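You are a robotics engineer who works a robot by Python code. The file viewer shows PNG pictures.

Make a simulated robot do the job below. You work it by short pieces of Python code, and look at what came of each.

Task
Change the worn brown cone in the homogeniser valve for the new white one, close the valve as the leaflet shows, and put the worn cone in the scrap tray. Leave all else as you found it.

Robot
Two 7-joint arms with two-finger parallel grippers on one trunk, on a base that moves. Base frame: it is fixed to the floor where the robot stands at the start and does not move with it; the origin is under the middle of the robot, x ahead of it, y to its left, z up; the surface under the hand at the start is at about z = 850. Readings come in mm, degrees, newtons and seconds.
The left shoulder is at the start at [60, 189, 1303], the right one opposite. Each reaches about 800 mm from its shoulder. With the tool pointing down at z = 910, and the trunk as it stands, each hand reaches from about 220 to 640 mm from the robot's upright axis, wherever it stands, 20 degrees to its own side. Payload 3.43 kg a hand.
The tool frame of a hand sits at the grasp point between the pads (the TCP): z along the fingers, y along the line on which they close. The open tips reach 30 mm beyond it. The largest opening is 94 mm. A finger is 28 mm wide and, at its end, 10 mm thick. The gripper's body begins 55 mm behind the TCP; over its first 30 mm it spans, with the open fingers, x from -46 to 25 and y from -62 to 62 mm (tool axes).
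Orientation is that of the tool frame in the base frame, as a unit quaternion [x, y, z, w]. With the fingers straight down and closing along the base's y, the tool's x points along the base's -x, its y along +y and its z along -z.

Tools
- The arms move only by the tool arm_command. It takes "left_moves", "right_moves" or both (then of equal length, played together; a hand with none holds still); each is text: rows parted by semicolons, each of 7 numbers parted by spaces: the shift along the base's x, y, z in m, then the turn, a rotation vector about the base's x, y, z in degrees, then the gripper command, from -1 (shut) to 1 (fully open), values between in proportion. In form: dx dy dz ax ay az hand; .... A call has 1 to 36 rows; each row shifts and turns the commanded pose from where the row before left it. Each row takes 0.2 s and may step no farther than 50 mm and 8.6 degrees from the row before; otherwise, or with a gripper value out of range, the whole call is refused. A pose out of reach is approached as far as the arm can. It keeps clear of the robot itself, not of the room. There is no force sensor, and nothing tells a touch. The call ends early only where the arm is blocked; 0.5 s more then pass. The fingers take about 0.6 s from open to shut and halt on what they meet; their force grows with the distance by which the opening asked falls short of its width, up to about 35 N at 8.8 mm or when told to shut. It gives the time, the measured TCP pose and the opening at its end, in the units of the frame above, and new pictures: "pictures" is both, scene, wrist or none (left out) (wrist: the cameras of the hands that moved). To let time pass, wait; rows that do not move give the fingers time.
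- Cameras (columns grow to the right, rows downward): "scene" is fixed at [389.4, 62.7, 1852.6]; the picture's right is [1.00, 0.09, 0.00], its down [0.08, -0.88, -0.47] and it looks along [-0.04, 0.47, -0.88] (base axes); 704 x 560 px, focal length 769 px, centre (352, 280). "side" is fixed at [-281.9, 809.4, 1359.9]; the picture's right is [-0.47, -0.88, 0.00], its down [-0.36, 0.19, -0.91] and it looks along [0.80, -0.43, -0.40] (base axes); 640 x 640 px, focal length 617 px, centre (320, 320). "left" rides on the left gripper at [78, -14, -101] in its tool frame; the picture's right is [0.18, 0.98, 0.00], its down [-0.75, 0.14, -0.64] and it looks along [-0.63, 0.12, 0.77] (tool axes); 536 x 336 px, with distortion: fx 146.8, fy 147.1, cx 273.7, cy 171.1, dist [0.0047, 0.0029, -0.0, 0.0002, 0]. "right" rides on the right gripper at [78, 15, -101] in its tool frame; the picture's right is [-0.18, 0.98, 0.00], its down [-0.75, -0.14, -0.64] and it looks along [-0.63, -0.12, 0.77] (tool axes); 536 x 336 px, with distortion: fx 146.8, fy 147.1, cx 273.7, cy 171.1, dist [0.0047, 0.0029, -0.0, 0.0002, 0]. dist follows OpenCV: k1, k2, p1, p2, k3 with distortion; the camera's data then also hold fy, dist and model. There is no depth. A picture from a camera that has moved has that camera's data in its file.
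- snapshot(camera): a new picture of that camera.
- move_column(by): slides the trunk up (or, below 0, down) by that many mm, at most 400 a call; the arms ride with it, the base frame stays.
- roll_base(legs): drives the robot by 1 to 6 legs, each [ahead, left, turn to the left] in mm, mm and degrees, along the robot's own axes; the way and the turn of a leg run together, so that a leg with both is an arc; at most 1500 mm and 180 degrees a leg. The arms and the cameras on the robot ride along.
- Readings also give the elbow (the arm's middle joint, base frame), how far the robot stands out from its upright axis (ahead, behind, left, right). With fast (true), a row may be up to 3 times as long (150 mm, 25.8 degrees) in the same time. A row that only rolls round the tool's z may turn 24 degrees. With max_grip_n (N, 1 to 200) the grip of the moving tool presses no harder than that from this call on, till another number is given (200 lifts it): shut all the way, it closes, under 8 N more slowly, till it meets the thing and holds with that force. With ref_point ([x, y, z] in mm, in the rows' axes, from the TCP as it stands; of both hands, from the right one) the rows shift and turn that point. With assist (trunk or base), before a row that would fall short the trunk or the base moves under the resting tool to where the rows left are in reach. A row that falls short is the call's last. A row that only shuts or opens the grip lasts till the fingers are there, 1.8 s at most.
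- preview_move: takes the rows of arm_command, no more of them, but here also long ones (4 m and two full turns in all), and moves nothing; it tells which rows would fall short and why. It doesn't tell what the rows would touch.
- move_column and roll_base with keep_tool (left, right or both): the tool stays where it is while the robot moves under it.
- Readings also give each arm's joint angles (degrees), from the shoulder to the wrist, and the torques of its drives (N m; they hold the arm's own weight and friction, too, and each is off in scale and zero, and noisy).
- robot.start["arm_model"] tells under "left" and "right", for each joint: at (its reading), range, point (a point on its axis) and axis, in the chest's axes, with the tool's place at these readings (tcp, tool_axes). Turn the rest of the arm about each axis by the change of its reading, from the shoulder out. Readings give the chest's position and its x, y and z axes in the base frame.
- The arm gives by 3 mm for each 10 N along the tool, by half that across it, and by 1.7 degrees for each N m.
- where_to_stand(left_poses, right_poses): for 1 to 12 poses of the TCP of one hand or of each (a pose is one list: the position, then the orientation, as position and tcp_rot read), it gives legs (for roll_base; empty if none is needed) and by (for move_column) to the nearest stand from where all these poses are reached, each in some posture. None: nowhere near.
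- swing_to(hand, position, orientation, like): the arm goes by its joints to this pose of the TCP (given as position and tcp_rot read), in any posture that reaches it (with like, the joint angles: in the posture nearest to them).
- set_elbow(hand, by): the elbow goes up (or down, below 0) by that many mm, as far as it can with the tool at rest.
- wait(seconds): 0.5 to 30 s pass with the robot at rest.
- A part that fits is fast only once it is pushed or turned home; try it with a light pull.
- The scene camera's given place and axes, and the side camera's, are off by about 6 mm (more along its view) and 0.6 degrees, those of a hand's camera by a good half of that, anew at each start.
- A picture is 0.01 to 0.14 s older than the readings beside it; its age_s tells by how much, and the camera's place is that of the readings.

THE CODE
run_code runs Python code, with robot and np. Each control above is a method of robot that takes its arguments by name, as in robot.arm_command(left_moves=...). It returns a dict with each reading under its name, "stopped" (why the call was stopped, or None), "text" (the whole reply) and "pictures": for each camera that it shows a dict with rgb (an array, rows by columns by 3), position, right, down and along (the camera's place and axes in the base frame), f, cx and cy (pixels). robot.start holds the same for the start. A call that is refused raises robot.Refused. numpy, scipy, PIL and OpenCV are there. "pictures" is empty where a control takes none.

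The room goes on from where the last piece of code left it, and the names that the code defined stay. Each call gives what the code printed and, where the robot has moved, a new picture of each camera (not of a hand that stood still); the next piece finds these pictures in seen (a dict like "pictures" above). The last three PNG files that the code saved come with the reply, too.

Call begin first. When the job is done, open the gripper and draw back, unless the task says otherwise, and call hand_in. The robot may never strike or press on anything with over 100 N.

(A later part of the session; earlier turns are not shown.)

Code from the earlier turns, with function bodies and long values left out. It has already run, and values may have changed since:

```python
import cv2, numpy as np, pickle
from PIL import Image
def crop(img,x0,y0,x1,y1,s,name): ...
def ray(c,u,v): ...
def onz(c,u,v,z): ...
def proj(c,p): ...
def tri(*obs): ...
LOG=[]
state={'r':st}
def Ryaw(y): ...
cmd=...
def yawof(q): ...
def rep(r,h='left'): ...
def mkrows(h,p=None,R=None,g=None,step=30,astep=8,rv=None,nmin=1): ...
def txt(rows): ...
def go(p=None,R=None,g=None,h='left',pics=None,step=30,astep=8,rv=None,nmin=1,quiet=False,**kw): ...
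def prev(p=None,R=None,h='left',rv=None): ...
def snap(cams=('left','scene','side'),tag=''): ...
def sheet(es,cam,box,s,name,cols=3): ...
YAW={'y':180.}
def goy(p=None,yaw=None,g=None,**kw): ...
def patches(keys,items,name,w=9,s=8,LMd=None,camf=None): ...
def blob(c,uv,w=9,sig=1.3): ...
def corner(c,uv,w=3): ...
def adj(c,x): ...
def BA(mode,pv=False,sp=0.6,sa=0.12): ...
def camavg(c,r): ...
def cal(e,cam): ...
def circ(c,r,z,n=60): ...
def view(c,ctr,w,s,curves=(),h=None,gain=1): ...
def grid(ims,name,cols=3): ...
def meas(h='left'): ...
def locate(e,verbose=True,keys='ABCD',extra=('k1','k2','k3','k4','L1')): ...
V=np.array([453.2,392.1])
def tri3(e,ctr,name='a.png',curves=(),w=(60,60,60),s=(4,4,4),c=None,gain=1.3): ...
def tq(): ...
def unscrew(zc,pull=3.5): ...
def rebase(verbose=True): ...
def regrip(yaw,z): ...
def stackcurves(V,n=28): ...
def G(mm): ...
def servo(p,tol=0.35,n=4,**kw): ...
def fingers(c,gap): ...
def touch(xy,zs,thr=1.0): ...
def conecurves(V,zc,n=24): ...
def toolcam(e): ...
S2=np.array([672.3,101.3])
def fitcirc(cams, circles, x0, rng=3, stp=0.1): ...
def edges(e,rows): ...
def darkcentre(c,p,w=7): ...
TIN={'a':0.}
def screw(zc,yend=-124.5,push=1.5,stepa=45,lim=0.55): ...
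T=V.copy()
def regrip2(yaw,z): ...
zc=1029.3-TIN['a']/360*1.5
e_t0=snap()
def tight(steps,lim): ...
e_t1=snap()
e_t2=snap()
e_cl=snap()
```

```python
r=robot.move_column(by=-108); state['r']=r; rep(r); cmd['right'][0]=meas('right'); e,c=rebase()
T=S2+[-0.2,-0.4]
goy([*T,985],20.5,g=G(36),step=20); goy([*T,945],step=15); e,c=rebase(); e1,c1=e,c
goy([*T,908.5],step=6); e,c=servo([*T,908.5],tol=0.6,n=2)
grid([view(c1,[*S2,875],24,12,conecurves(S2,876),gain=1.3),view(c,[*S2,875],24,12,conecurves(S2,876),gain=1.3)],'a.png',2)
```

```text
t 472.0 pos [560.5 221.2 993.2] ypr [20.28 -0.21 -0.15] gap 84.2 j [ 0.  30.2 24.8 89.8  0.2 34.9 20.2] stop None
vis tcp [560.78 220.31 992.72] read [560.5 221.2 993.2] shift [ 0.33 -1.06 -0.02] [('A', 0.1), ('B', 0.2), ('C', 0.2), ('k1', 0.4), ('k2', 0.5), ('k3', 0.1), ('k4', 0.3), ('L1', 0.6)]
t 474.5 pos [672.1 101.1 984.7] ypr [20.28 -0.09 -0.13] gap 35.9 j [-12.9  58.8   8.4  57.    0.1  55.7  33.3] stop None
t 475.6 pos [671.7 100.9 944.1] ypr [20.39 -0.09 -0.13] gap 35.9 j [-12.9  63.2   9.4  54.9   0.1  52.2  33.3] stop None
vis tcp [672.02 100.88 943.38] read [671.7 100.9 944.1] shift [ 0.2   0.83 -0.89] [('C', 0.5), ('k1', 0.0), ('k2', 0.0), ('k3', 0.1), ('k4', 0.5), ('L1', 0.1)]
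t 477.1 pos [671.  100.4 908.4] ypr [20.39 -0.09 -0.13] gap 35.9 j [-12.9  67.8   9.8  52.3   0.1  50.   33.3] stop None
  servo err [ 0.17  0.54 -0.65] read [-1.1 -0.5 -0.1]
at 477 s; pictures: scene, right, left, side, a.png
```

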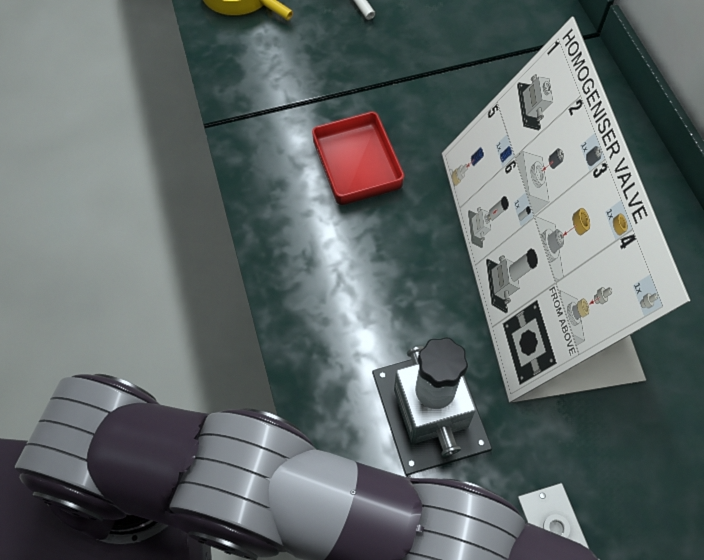

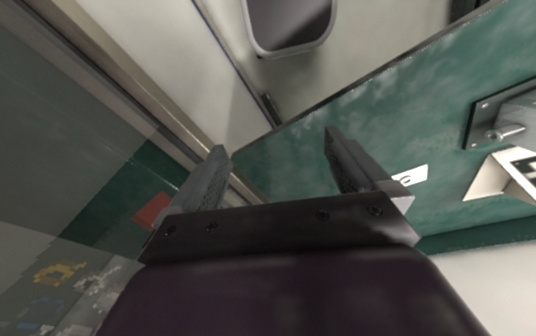

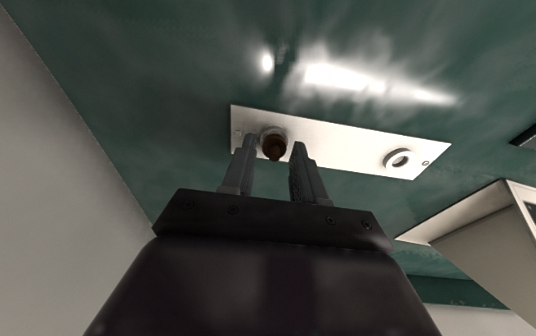

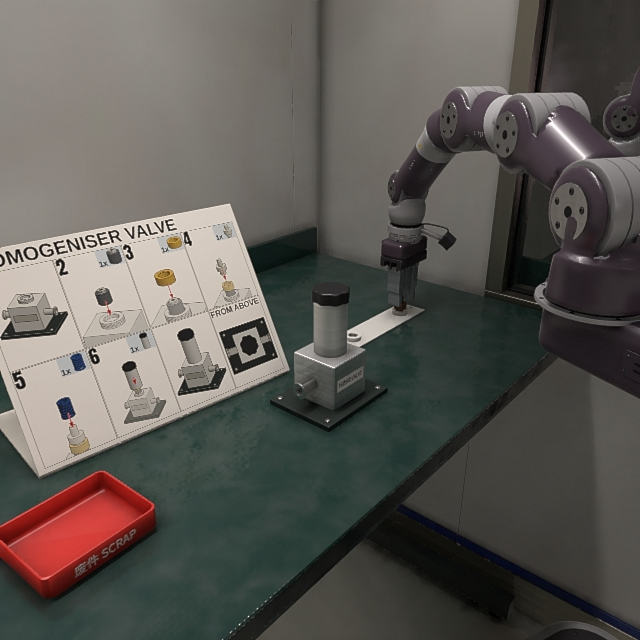

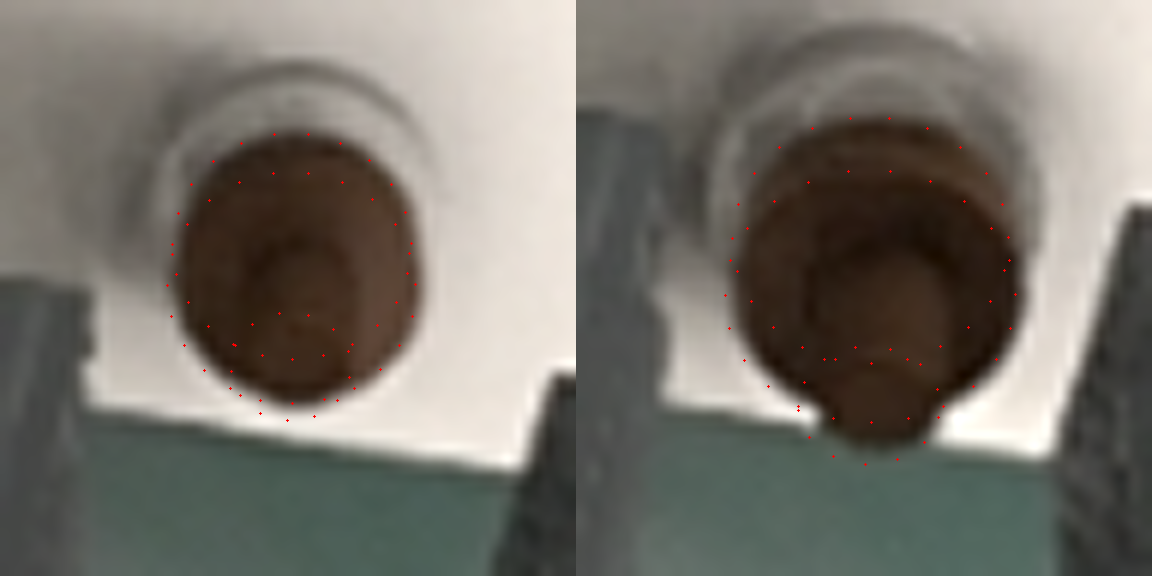

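```python
goy(g=-1,max_grip_n=25); goy(cmd['left'][0]+[0,0,14],step=3); goy([*T,975],step=15); goy([540,180,1030],step=20)
r=robot.move_column(by=108); state['r']=r; rep(r); cmd['right'][0]=meas('right'); e,c=rebase()
goy([390,330,1140]); goy([340,520,1120])
r=robot.roll_base(legs=[[-45,115,0]]); state['r']=r; rep(r); print(r['robot x, y, heading'],r['stopped'])
cmd['left'][0]=meas(); cmd['right'][0]=meas('right')
TR=np.array([324.,786.])
prev([*TR,905])
```

```text
t 479.1 pos [671.1 100.2 908.6] ypr [20.39 -0.11 -0.02] gap 10.7 j [-13.   67.8   9.8  52.2   0.   50.   33.4] stop None
t 480.5 pos [671.8 101.2 922. ] ypr [20.39 -0.11 -0.02] gap 10.7 j [-12.9  65.9   9.8  53.4   0.   50.8  33.3] stop None
t 481.8 pos [670.7 100.1 975.6] ypr [20.39 -0.11 -0.02] gap 10.7 j [-13.   59.7   9.   56.3   0.   55.   33.3] stop None
t 484.0 pos [ 540.3  182.4 1030.6] ypr [20.39 -0.09 -0.13] gap 10.7 j [-5.9 23.9 23.2 95.5  0.  37.3 26.2] stop None
t 485.8 pos [ 540.5  180.1 1138.1] ypr [20.39 -0.11 -0.02] gap 10.7 j [-5.9 24.6 21.5 96.8  0.  37.  26.3] stop None
vis tcp [ 539.61  180.29 1136.6 ] read [ 540.5  180.1 1138.1] shift [-0.21  0.28 -0.73] [('A', 0.1), ('B', 0.0), ('C', 0.1), ('k1', 0.2), ('k2', 1.5), ('k3', 0.2), ('k4', 0.1), ('L1', 0.2)]
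t 488.0 pos [ 390.6  329.5 1141.2] ypr [20.39 -0.11 -0.02] gap 10.7 j [ 24.    3.7  29.5 122.8   0.1  23.8  -3.7] stop None
t 490.0 pos [ 340.   520.2 1121.3] ypr [20.39 -0.11 -0.02] gap 10.7 j [ 56.8  19.3  26.3 104.4   0.1  29.8 -36.6] stop None
t 491.9 pos [ 294.2  635.8 1121.1] ypr [20.39 -0.21 -0.15] gap 10.7 j [ 56.8  19.3  26.3 104.4   0.2  29.8 -36.6] stop None
[39.0, 144.1, 0.2] None
every row is in reach
at 492 s; pictures: scene, right, left, side
```

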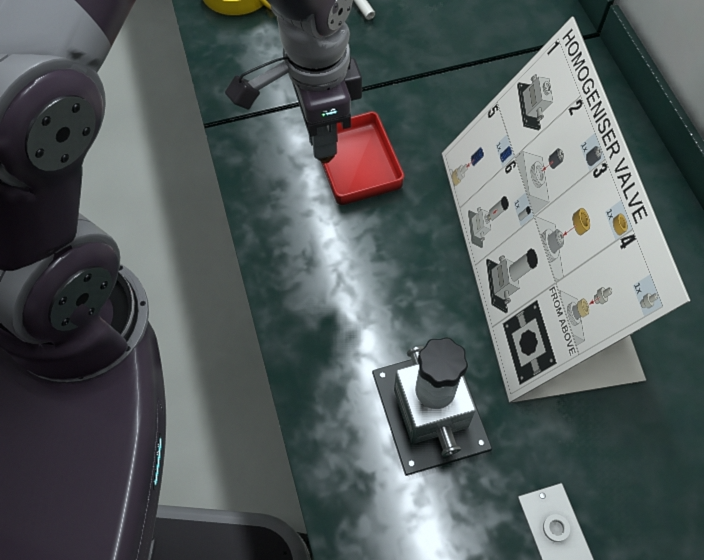

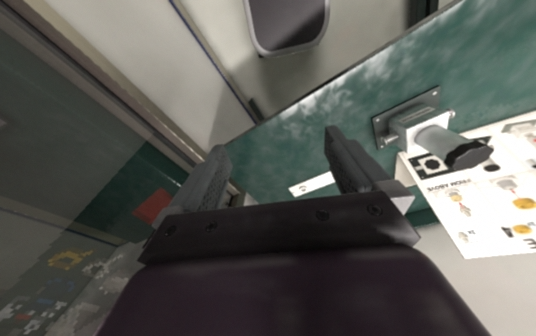

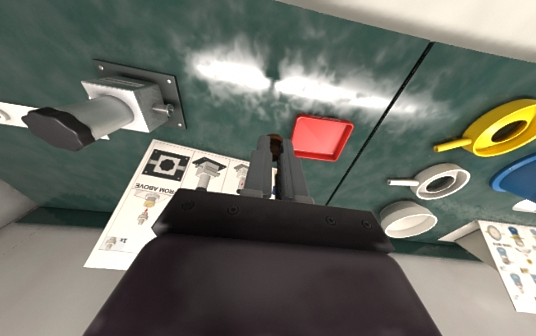

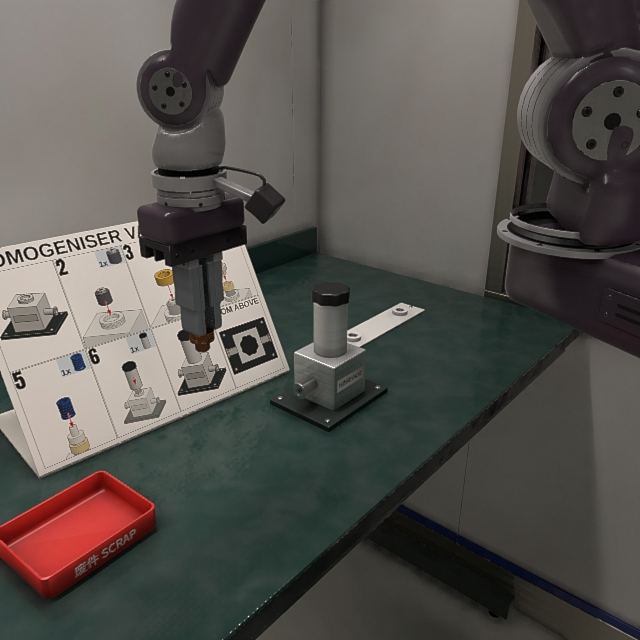

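```python
goy([*TR,1060],step=20); goy([*TR,930],step=20)
cmd['left'][0]=meas()
out=touch(TR,[918,914,911.5,909.5,908,906.5,905],thr=1.6)
e=snap()
tri3(e,[*TR,870],w=(70,90,90),s=(3.5,2.7,2.7))
```

```text
t 494.8 pos [ 325.3  785.3 1061.2] ypr [20.39 -0.09 -0.13] gap 10.7 j [ 63.3  52.   15.5  67.9   0.1  44.6 -43. ] stop None
t 496.5 pos [325.3 786.1 929.6] ypr [20.39 -0.09 -0.13] gap 10.7 j [ 63.4  71.1  16.3  55.8   0.1  36.7 -43.1] stop None
918 [323.5 784.6 919. ] [  0.93 -16.62  -9.7   -3.72   0.17  -0.01   0.31]
914 [324.4 785.  914.8] [  0.71 -17.62  -9.12  -3.2    0.22  -0.12   0.27]
911.5 [323.1 785.3 912.8] [  0.75 -17.49  -9.2   -3.43   0.18  -0.14   0.29]
909.5 [324.2 786.  911.7] [  0.92 -17.52  -9.17  -3.27   0.23  -0.15   0.3 ]
at 499 s; pictures: scene, left, side, a.png
```

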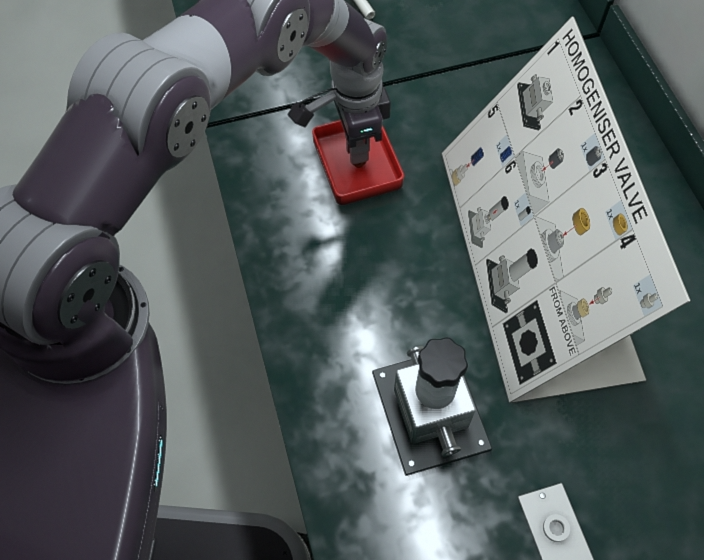

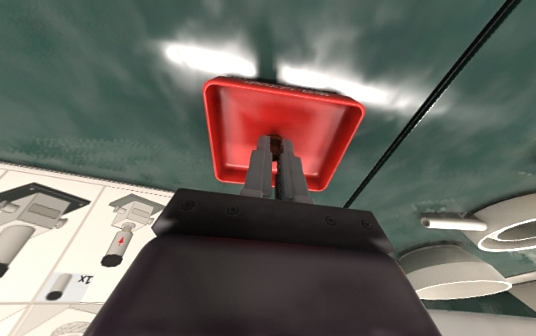

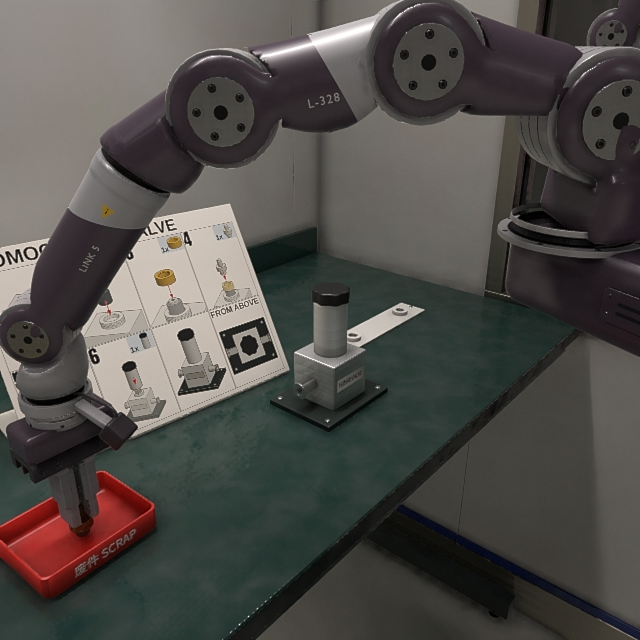

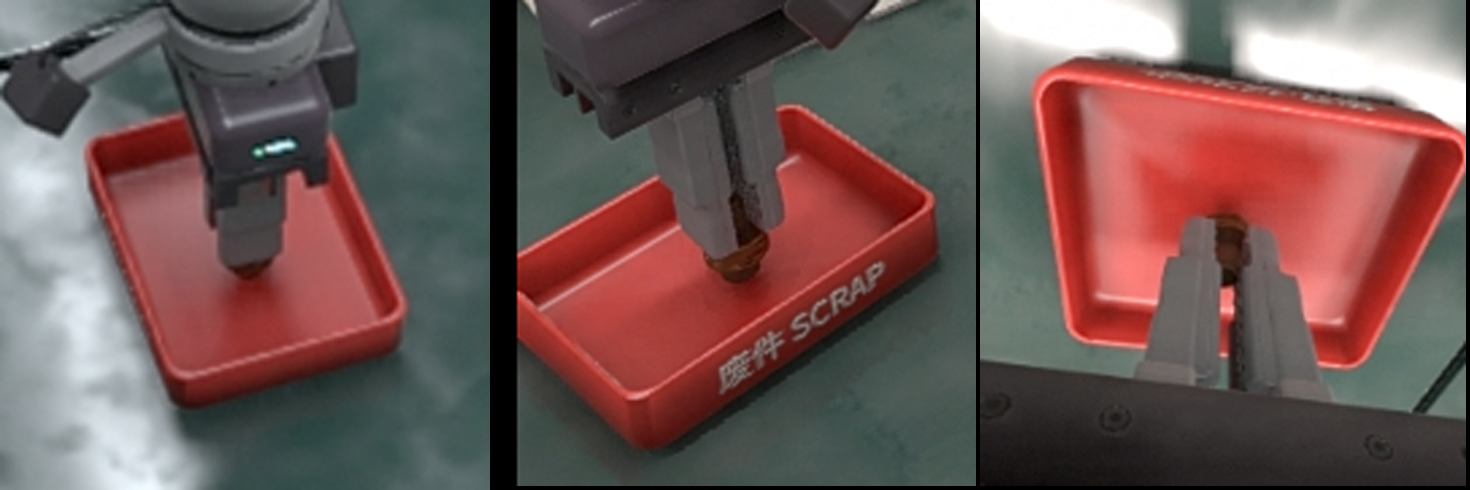

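```python
for z in (908,906.8,905.6,904.4,903.2):
    goy([*TR,z],quiet=True); t=tq(); print(z,meas(),t)
    if t[1]+t[2]>-25.0: break
```

```text
908 [323.8 784.4 910.4] [  0.45 -16.27  -9.35  -3.68   0.12  -0.03   0.36]
906.8 [323.8 784.4 910.4] [  1.3  -15.25  -8.44  -3.27   0.19  -0.22   0.23]
at 500 s; pictures: scene, side
```

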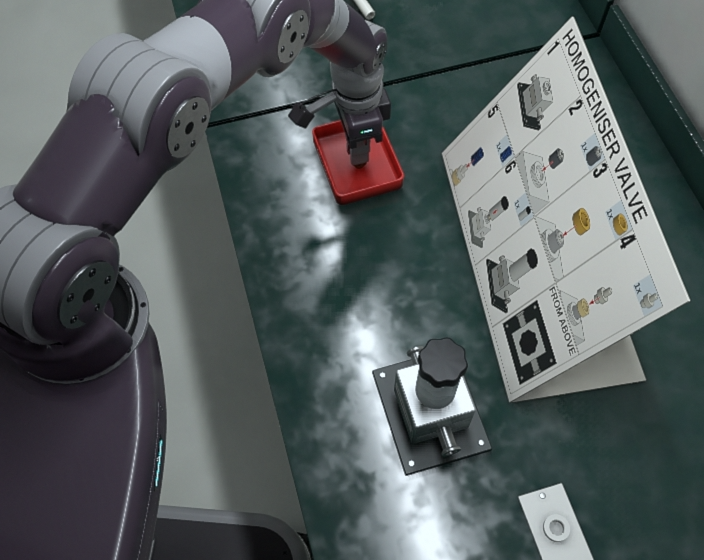

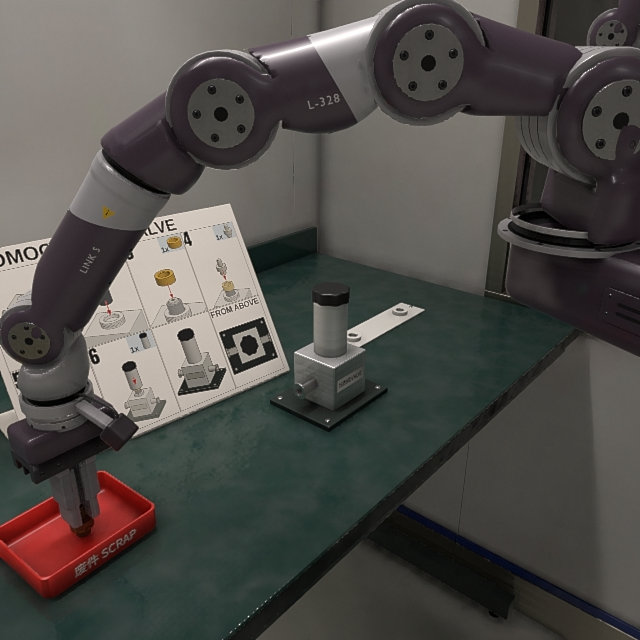

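```python
goy([*TR,908.2],quiet=True); goy(g=G(18),quiet=True); goy(g=G(40),quiet=True); goy([*TR,970],step=10); goy([*TR,1100],g=1,max_grip_n=200)
goy([250,600,1170],10)
r=robot.wait(seconds=2); state['r']=r; e_end=snap()
rep(r); rep(r,'right')
for cam,n in (('scene','a.png'),('side','b.png')):
    Image.fromarray(np.hstack([LOG[0][cam]['rgb'],e_end[cam]['rgb']])).save(n)
tri3(e_end,[*TR,870],name='c.png',w=(70,90,60),s=(3.5,2.7,4))
```

```text
t 503.9 pos [323.3 785.7 970.6] ypr [20.39  0.04 -0.23] gap 39.7 j [ 63.5  64.1  17.1  60.5   0.2  38.4 -43.3] stop None
t 505.4 pos [ 324.9  785.1 1099.8] ypr [20.39 -0.09 -0.13] gap 94.2 j [ 63.4  47.5  14.9  68.8   0.1  48.9 -43.1] stop None
t 507.5 pos [ 249.   599.7 1170.9] ypr [10.1  0.   0. ] gap 94.2 j [ 60.2   4.2  27.5 115.   -0.2  33.2 -49.9] stop None
t 509.5 pos [ 249.1  600.  1171. ] ypr [10.1   0.01 -0.11] gap 94.2 j [ 60.3   4.3  27.5 114.9  -0.2  33.3 -50. ] stop None
t 509.5 pos [ 307.6   48.3 1168. ] ypr [-0.    0.23 -0.11] gap 93.9 j [-23.   -9.3  33.4 128.3  -0.1  27.7  23. ] stop None
at 509 s; pictures: scene, left, side, a.png, b.png, c.png
```

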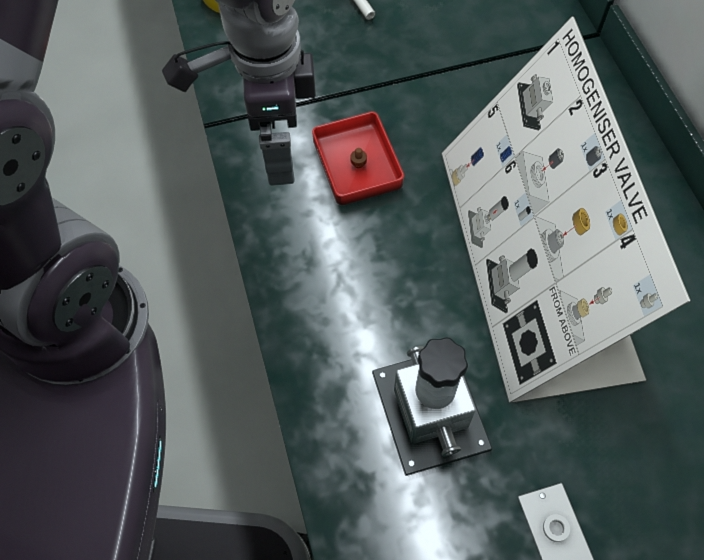

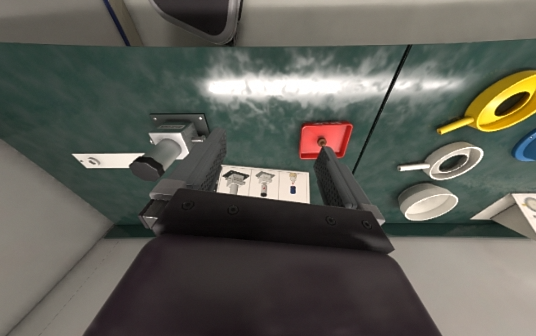

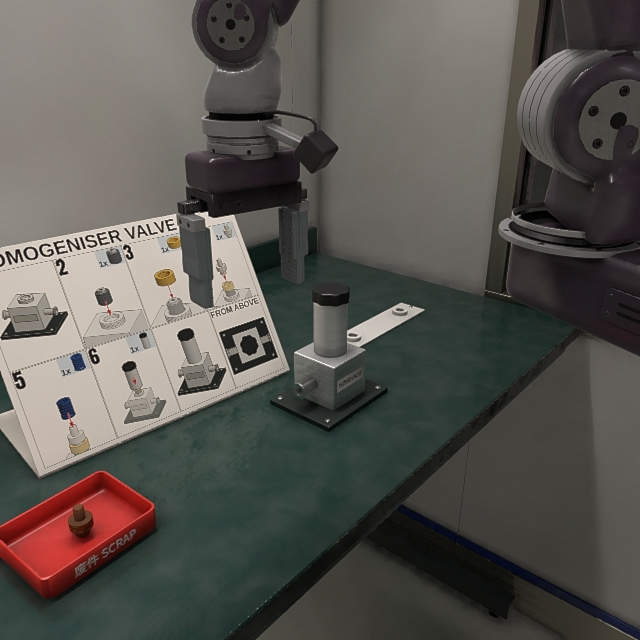

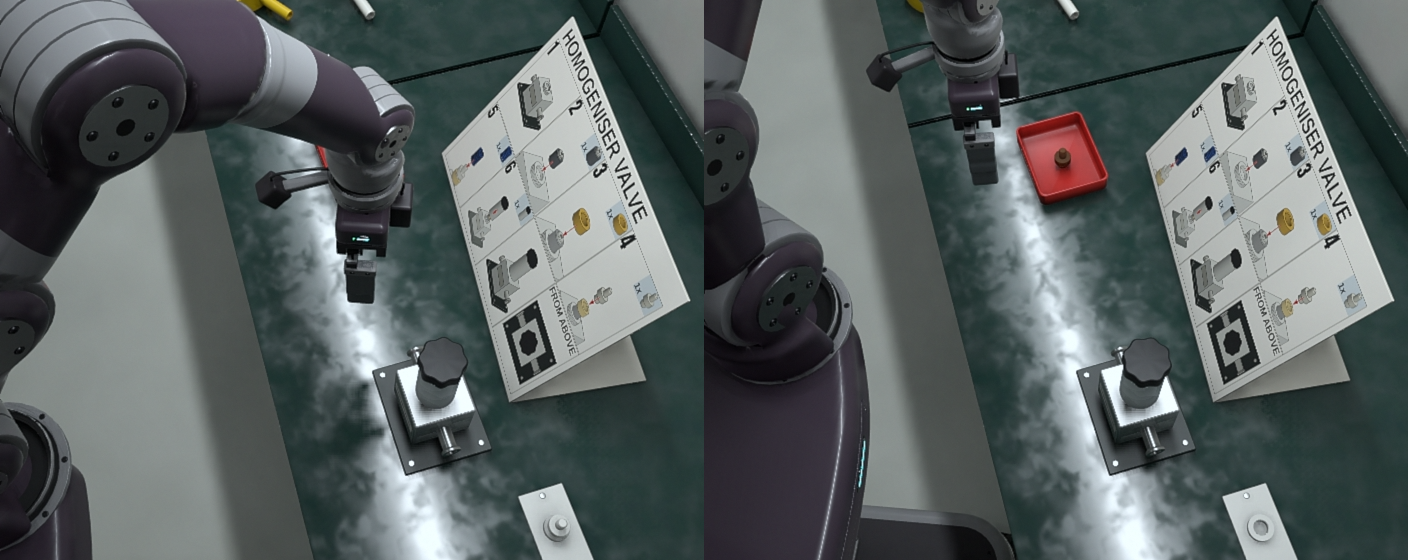

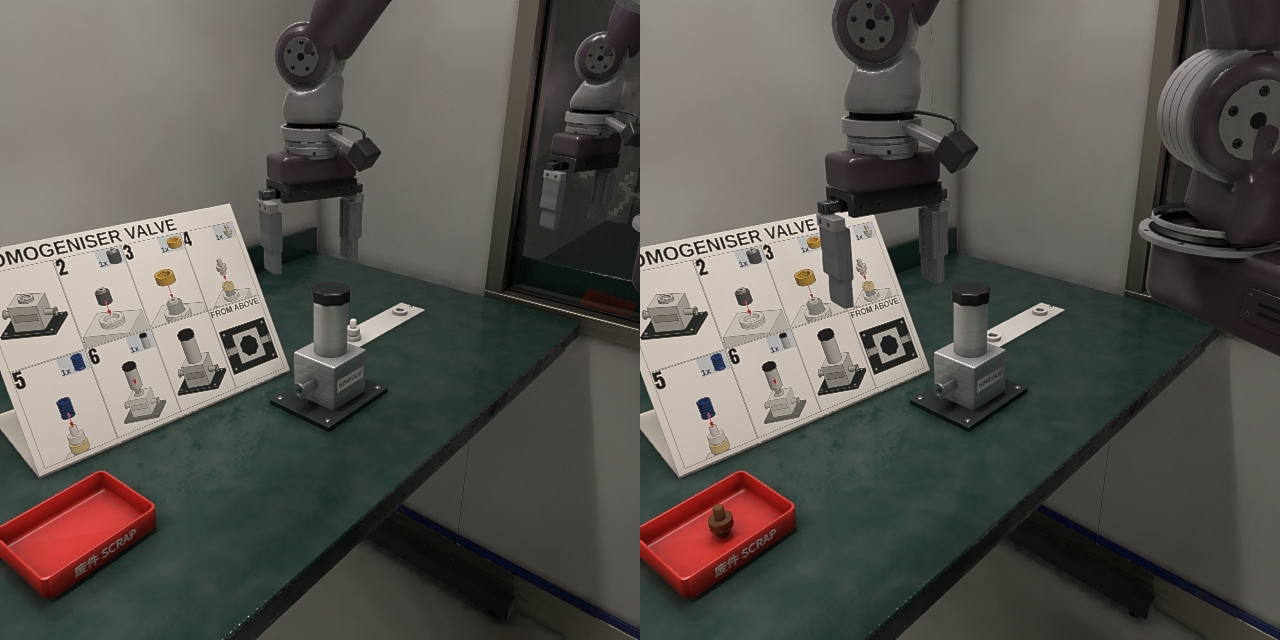

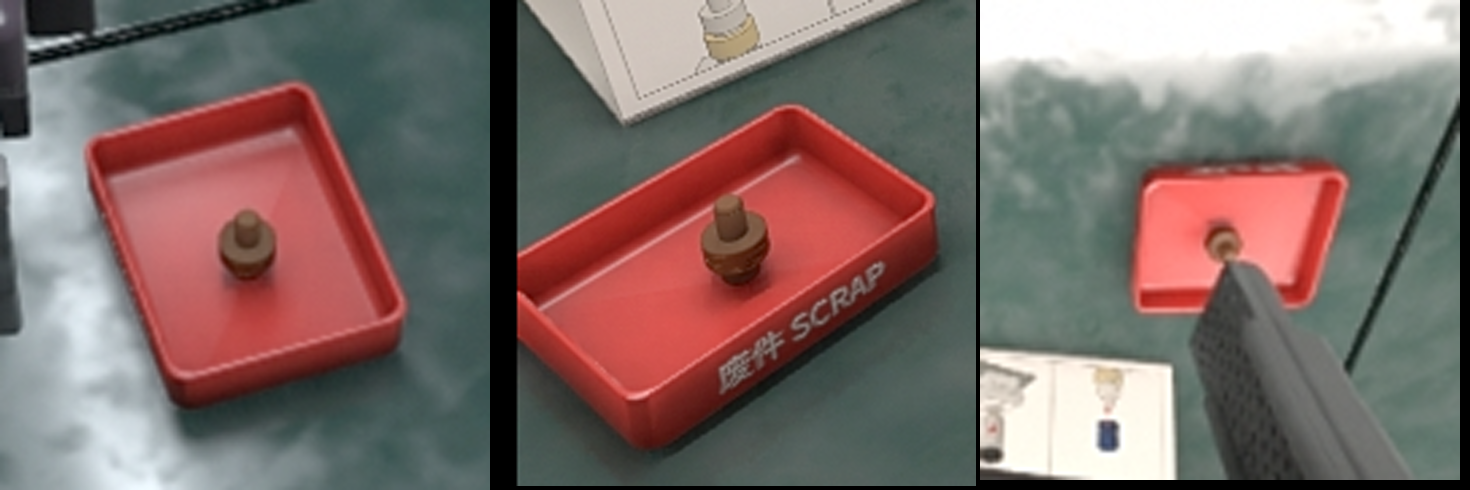

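Request:
hand_in()

```text
Handed in.
```

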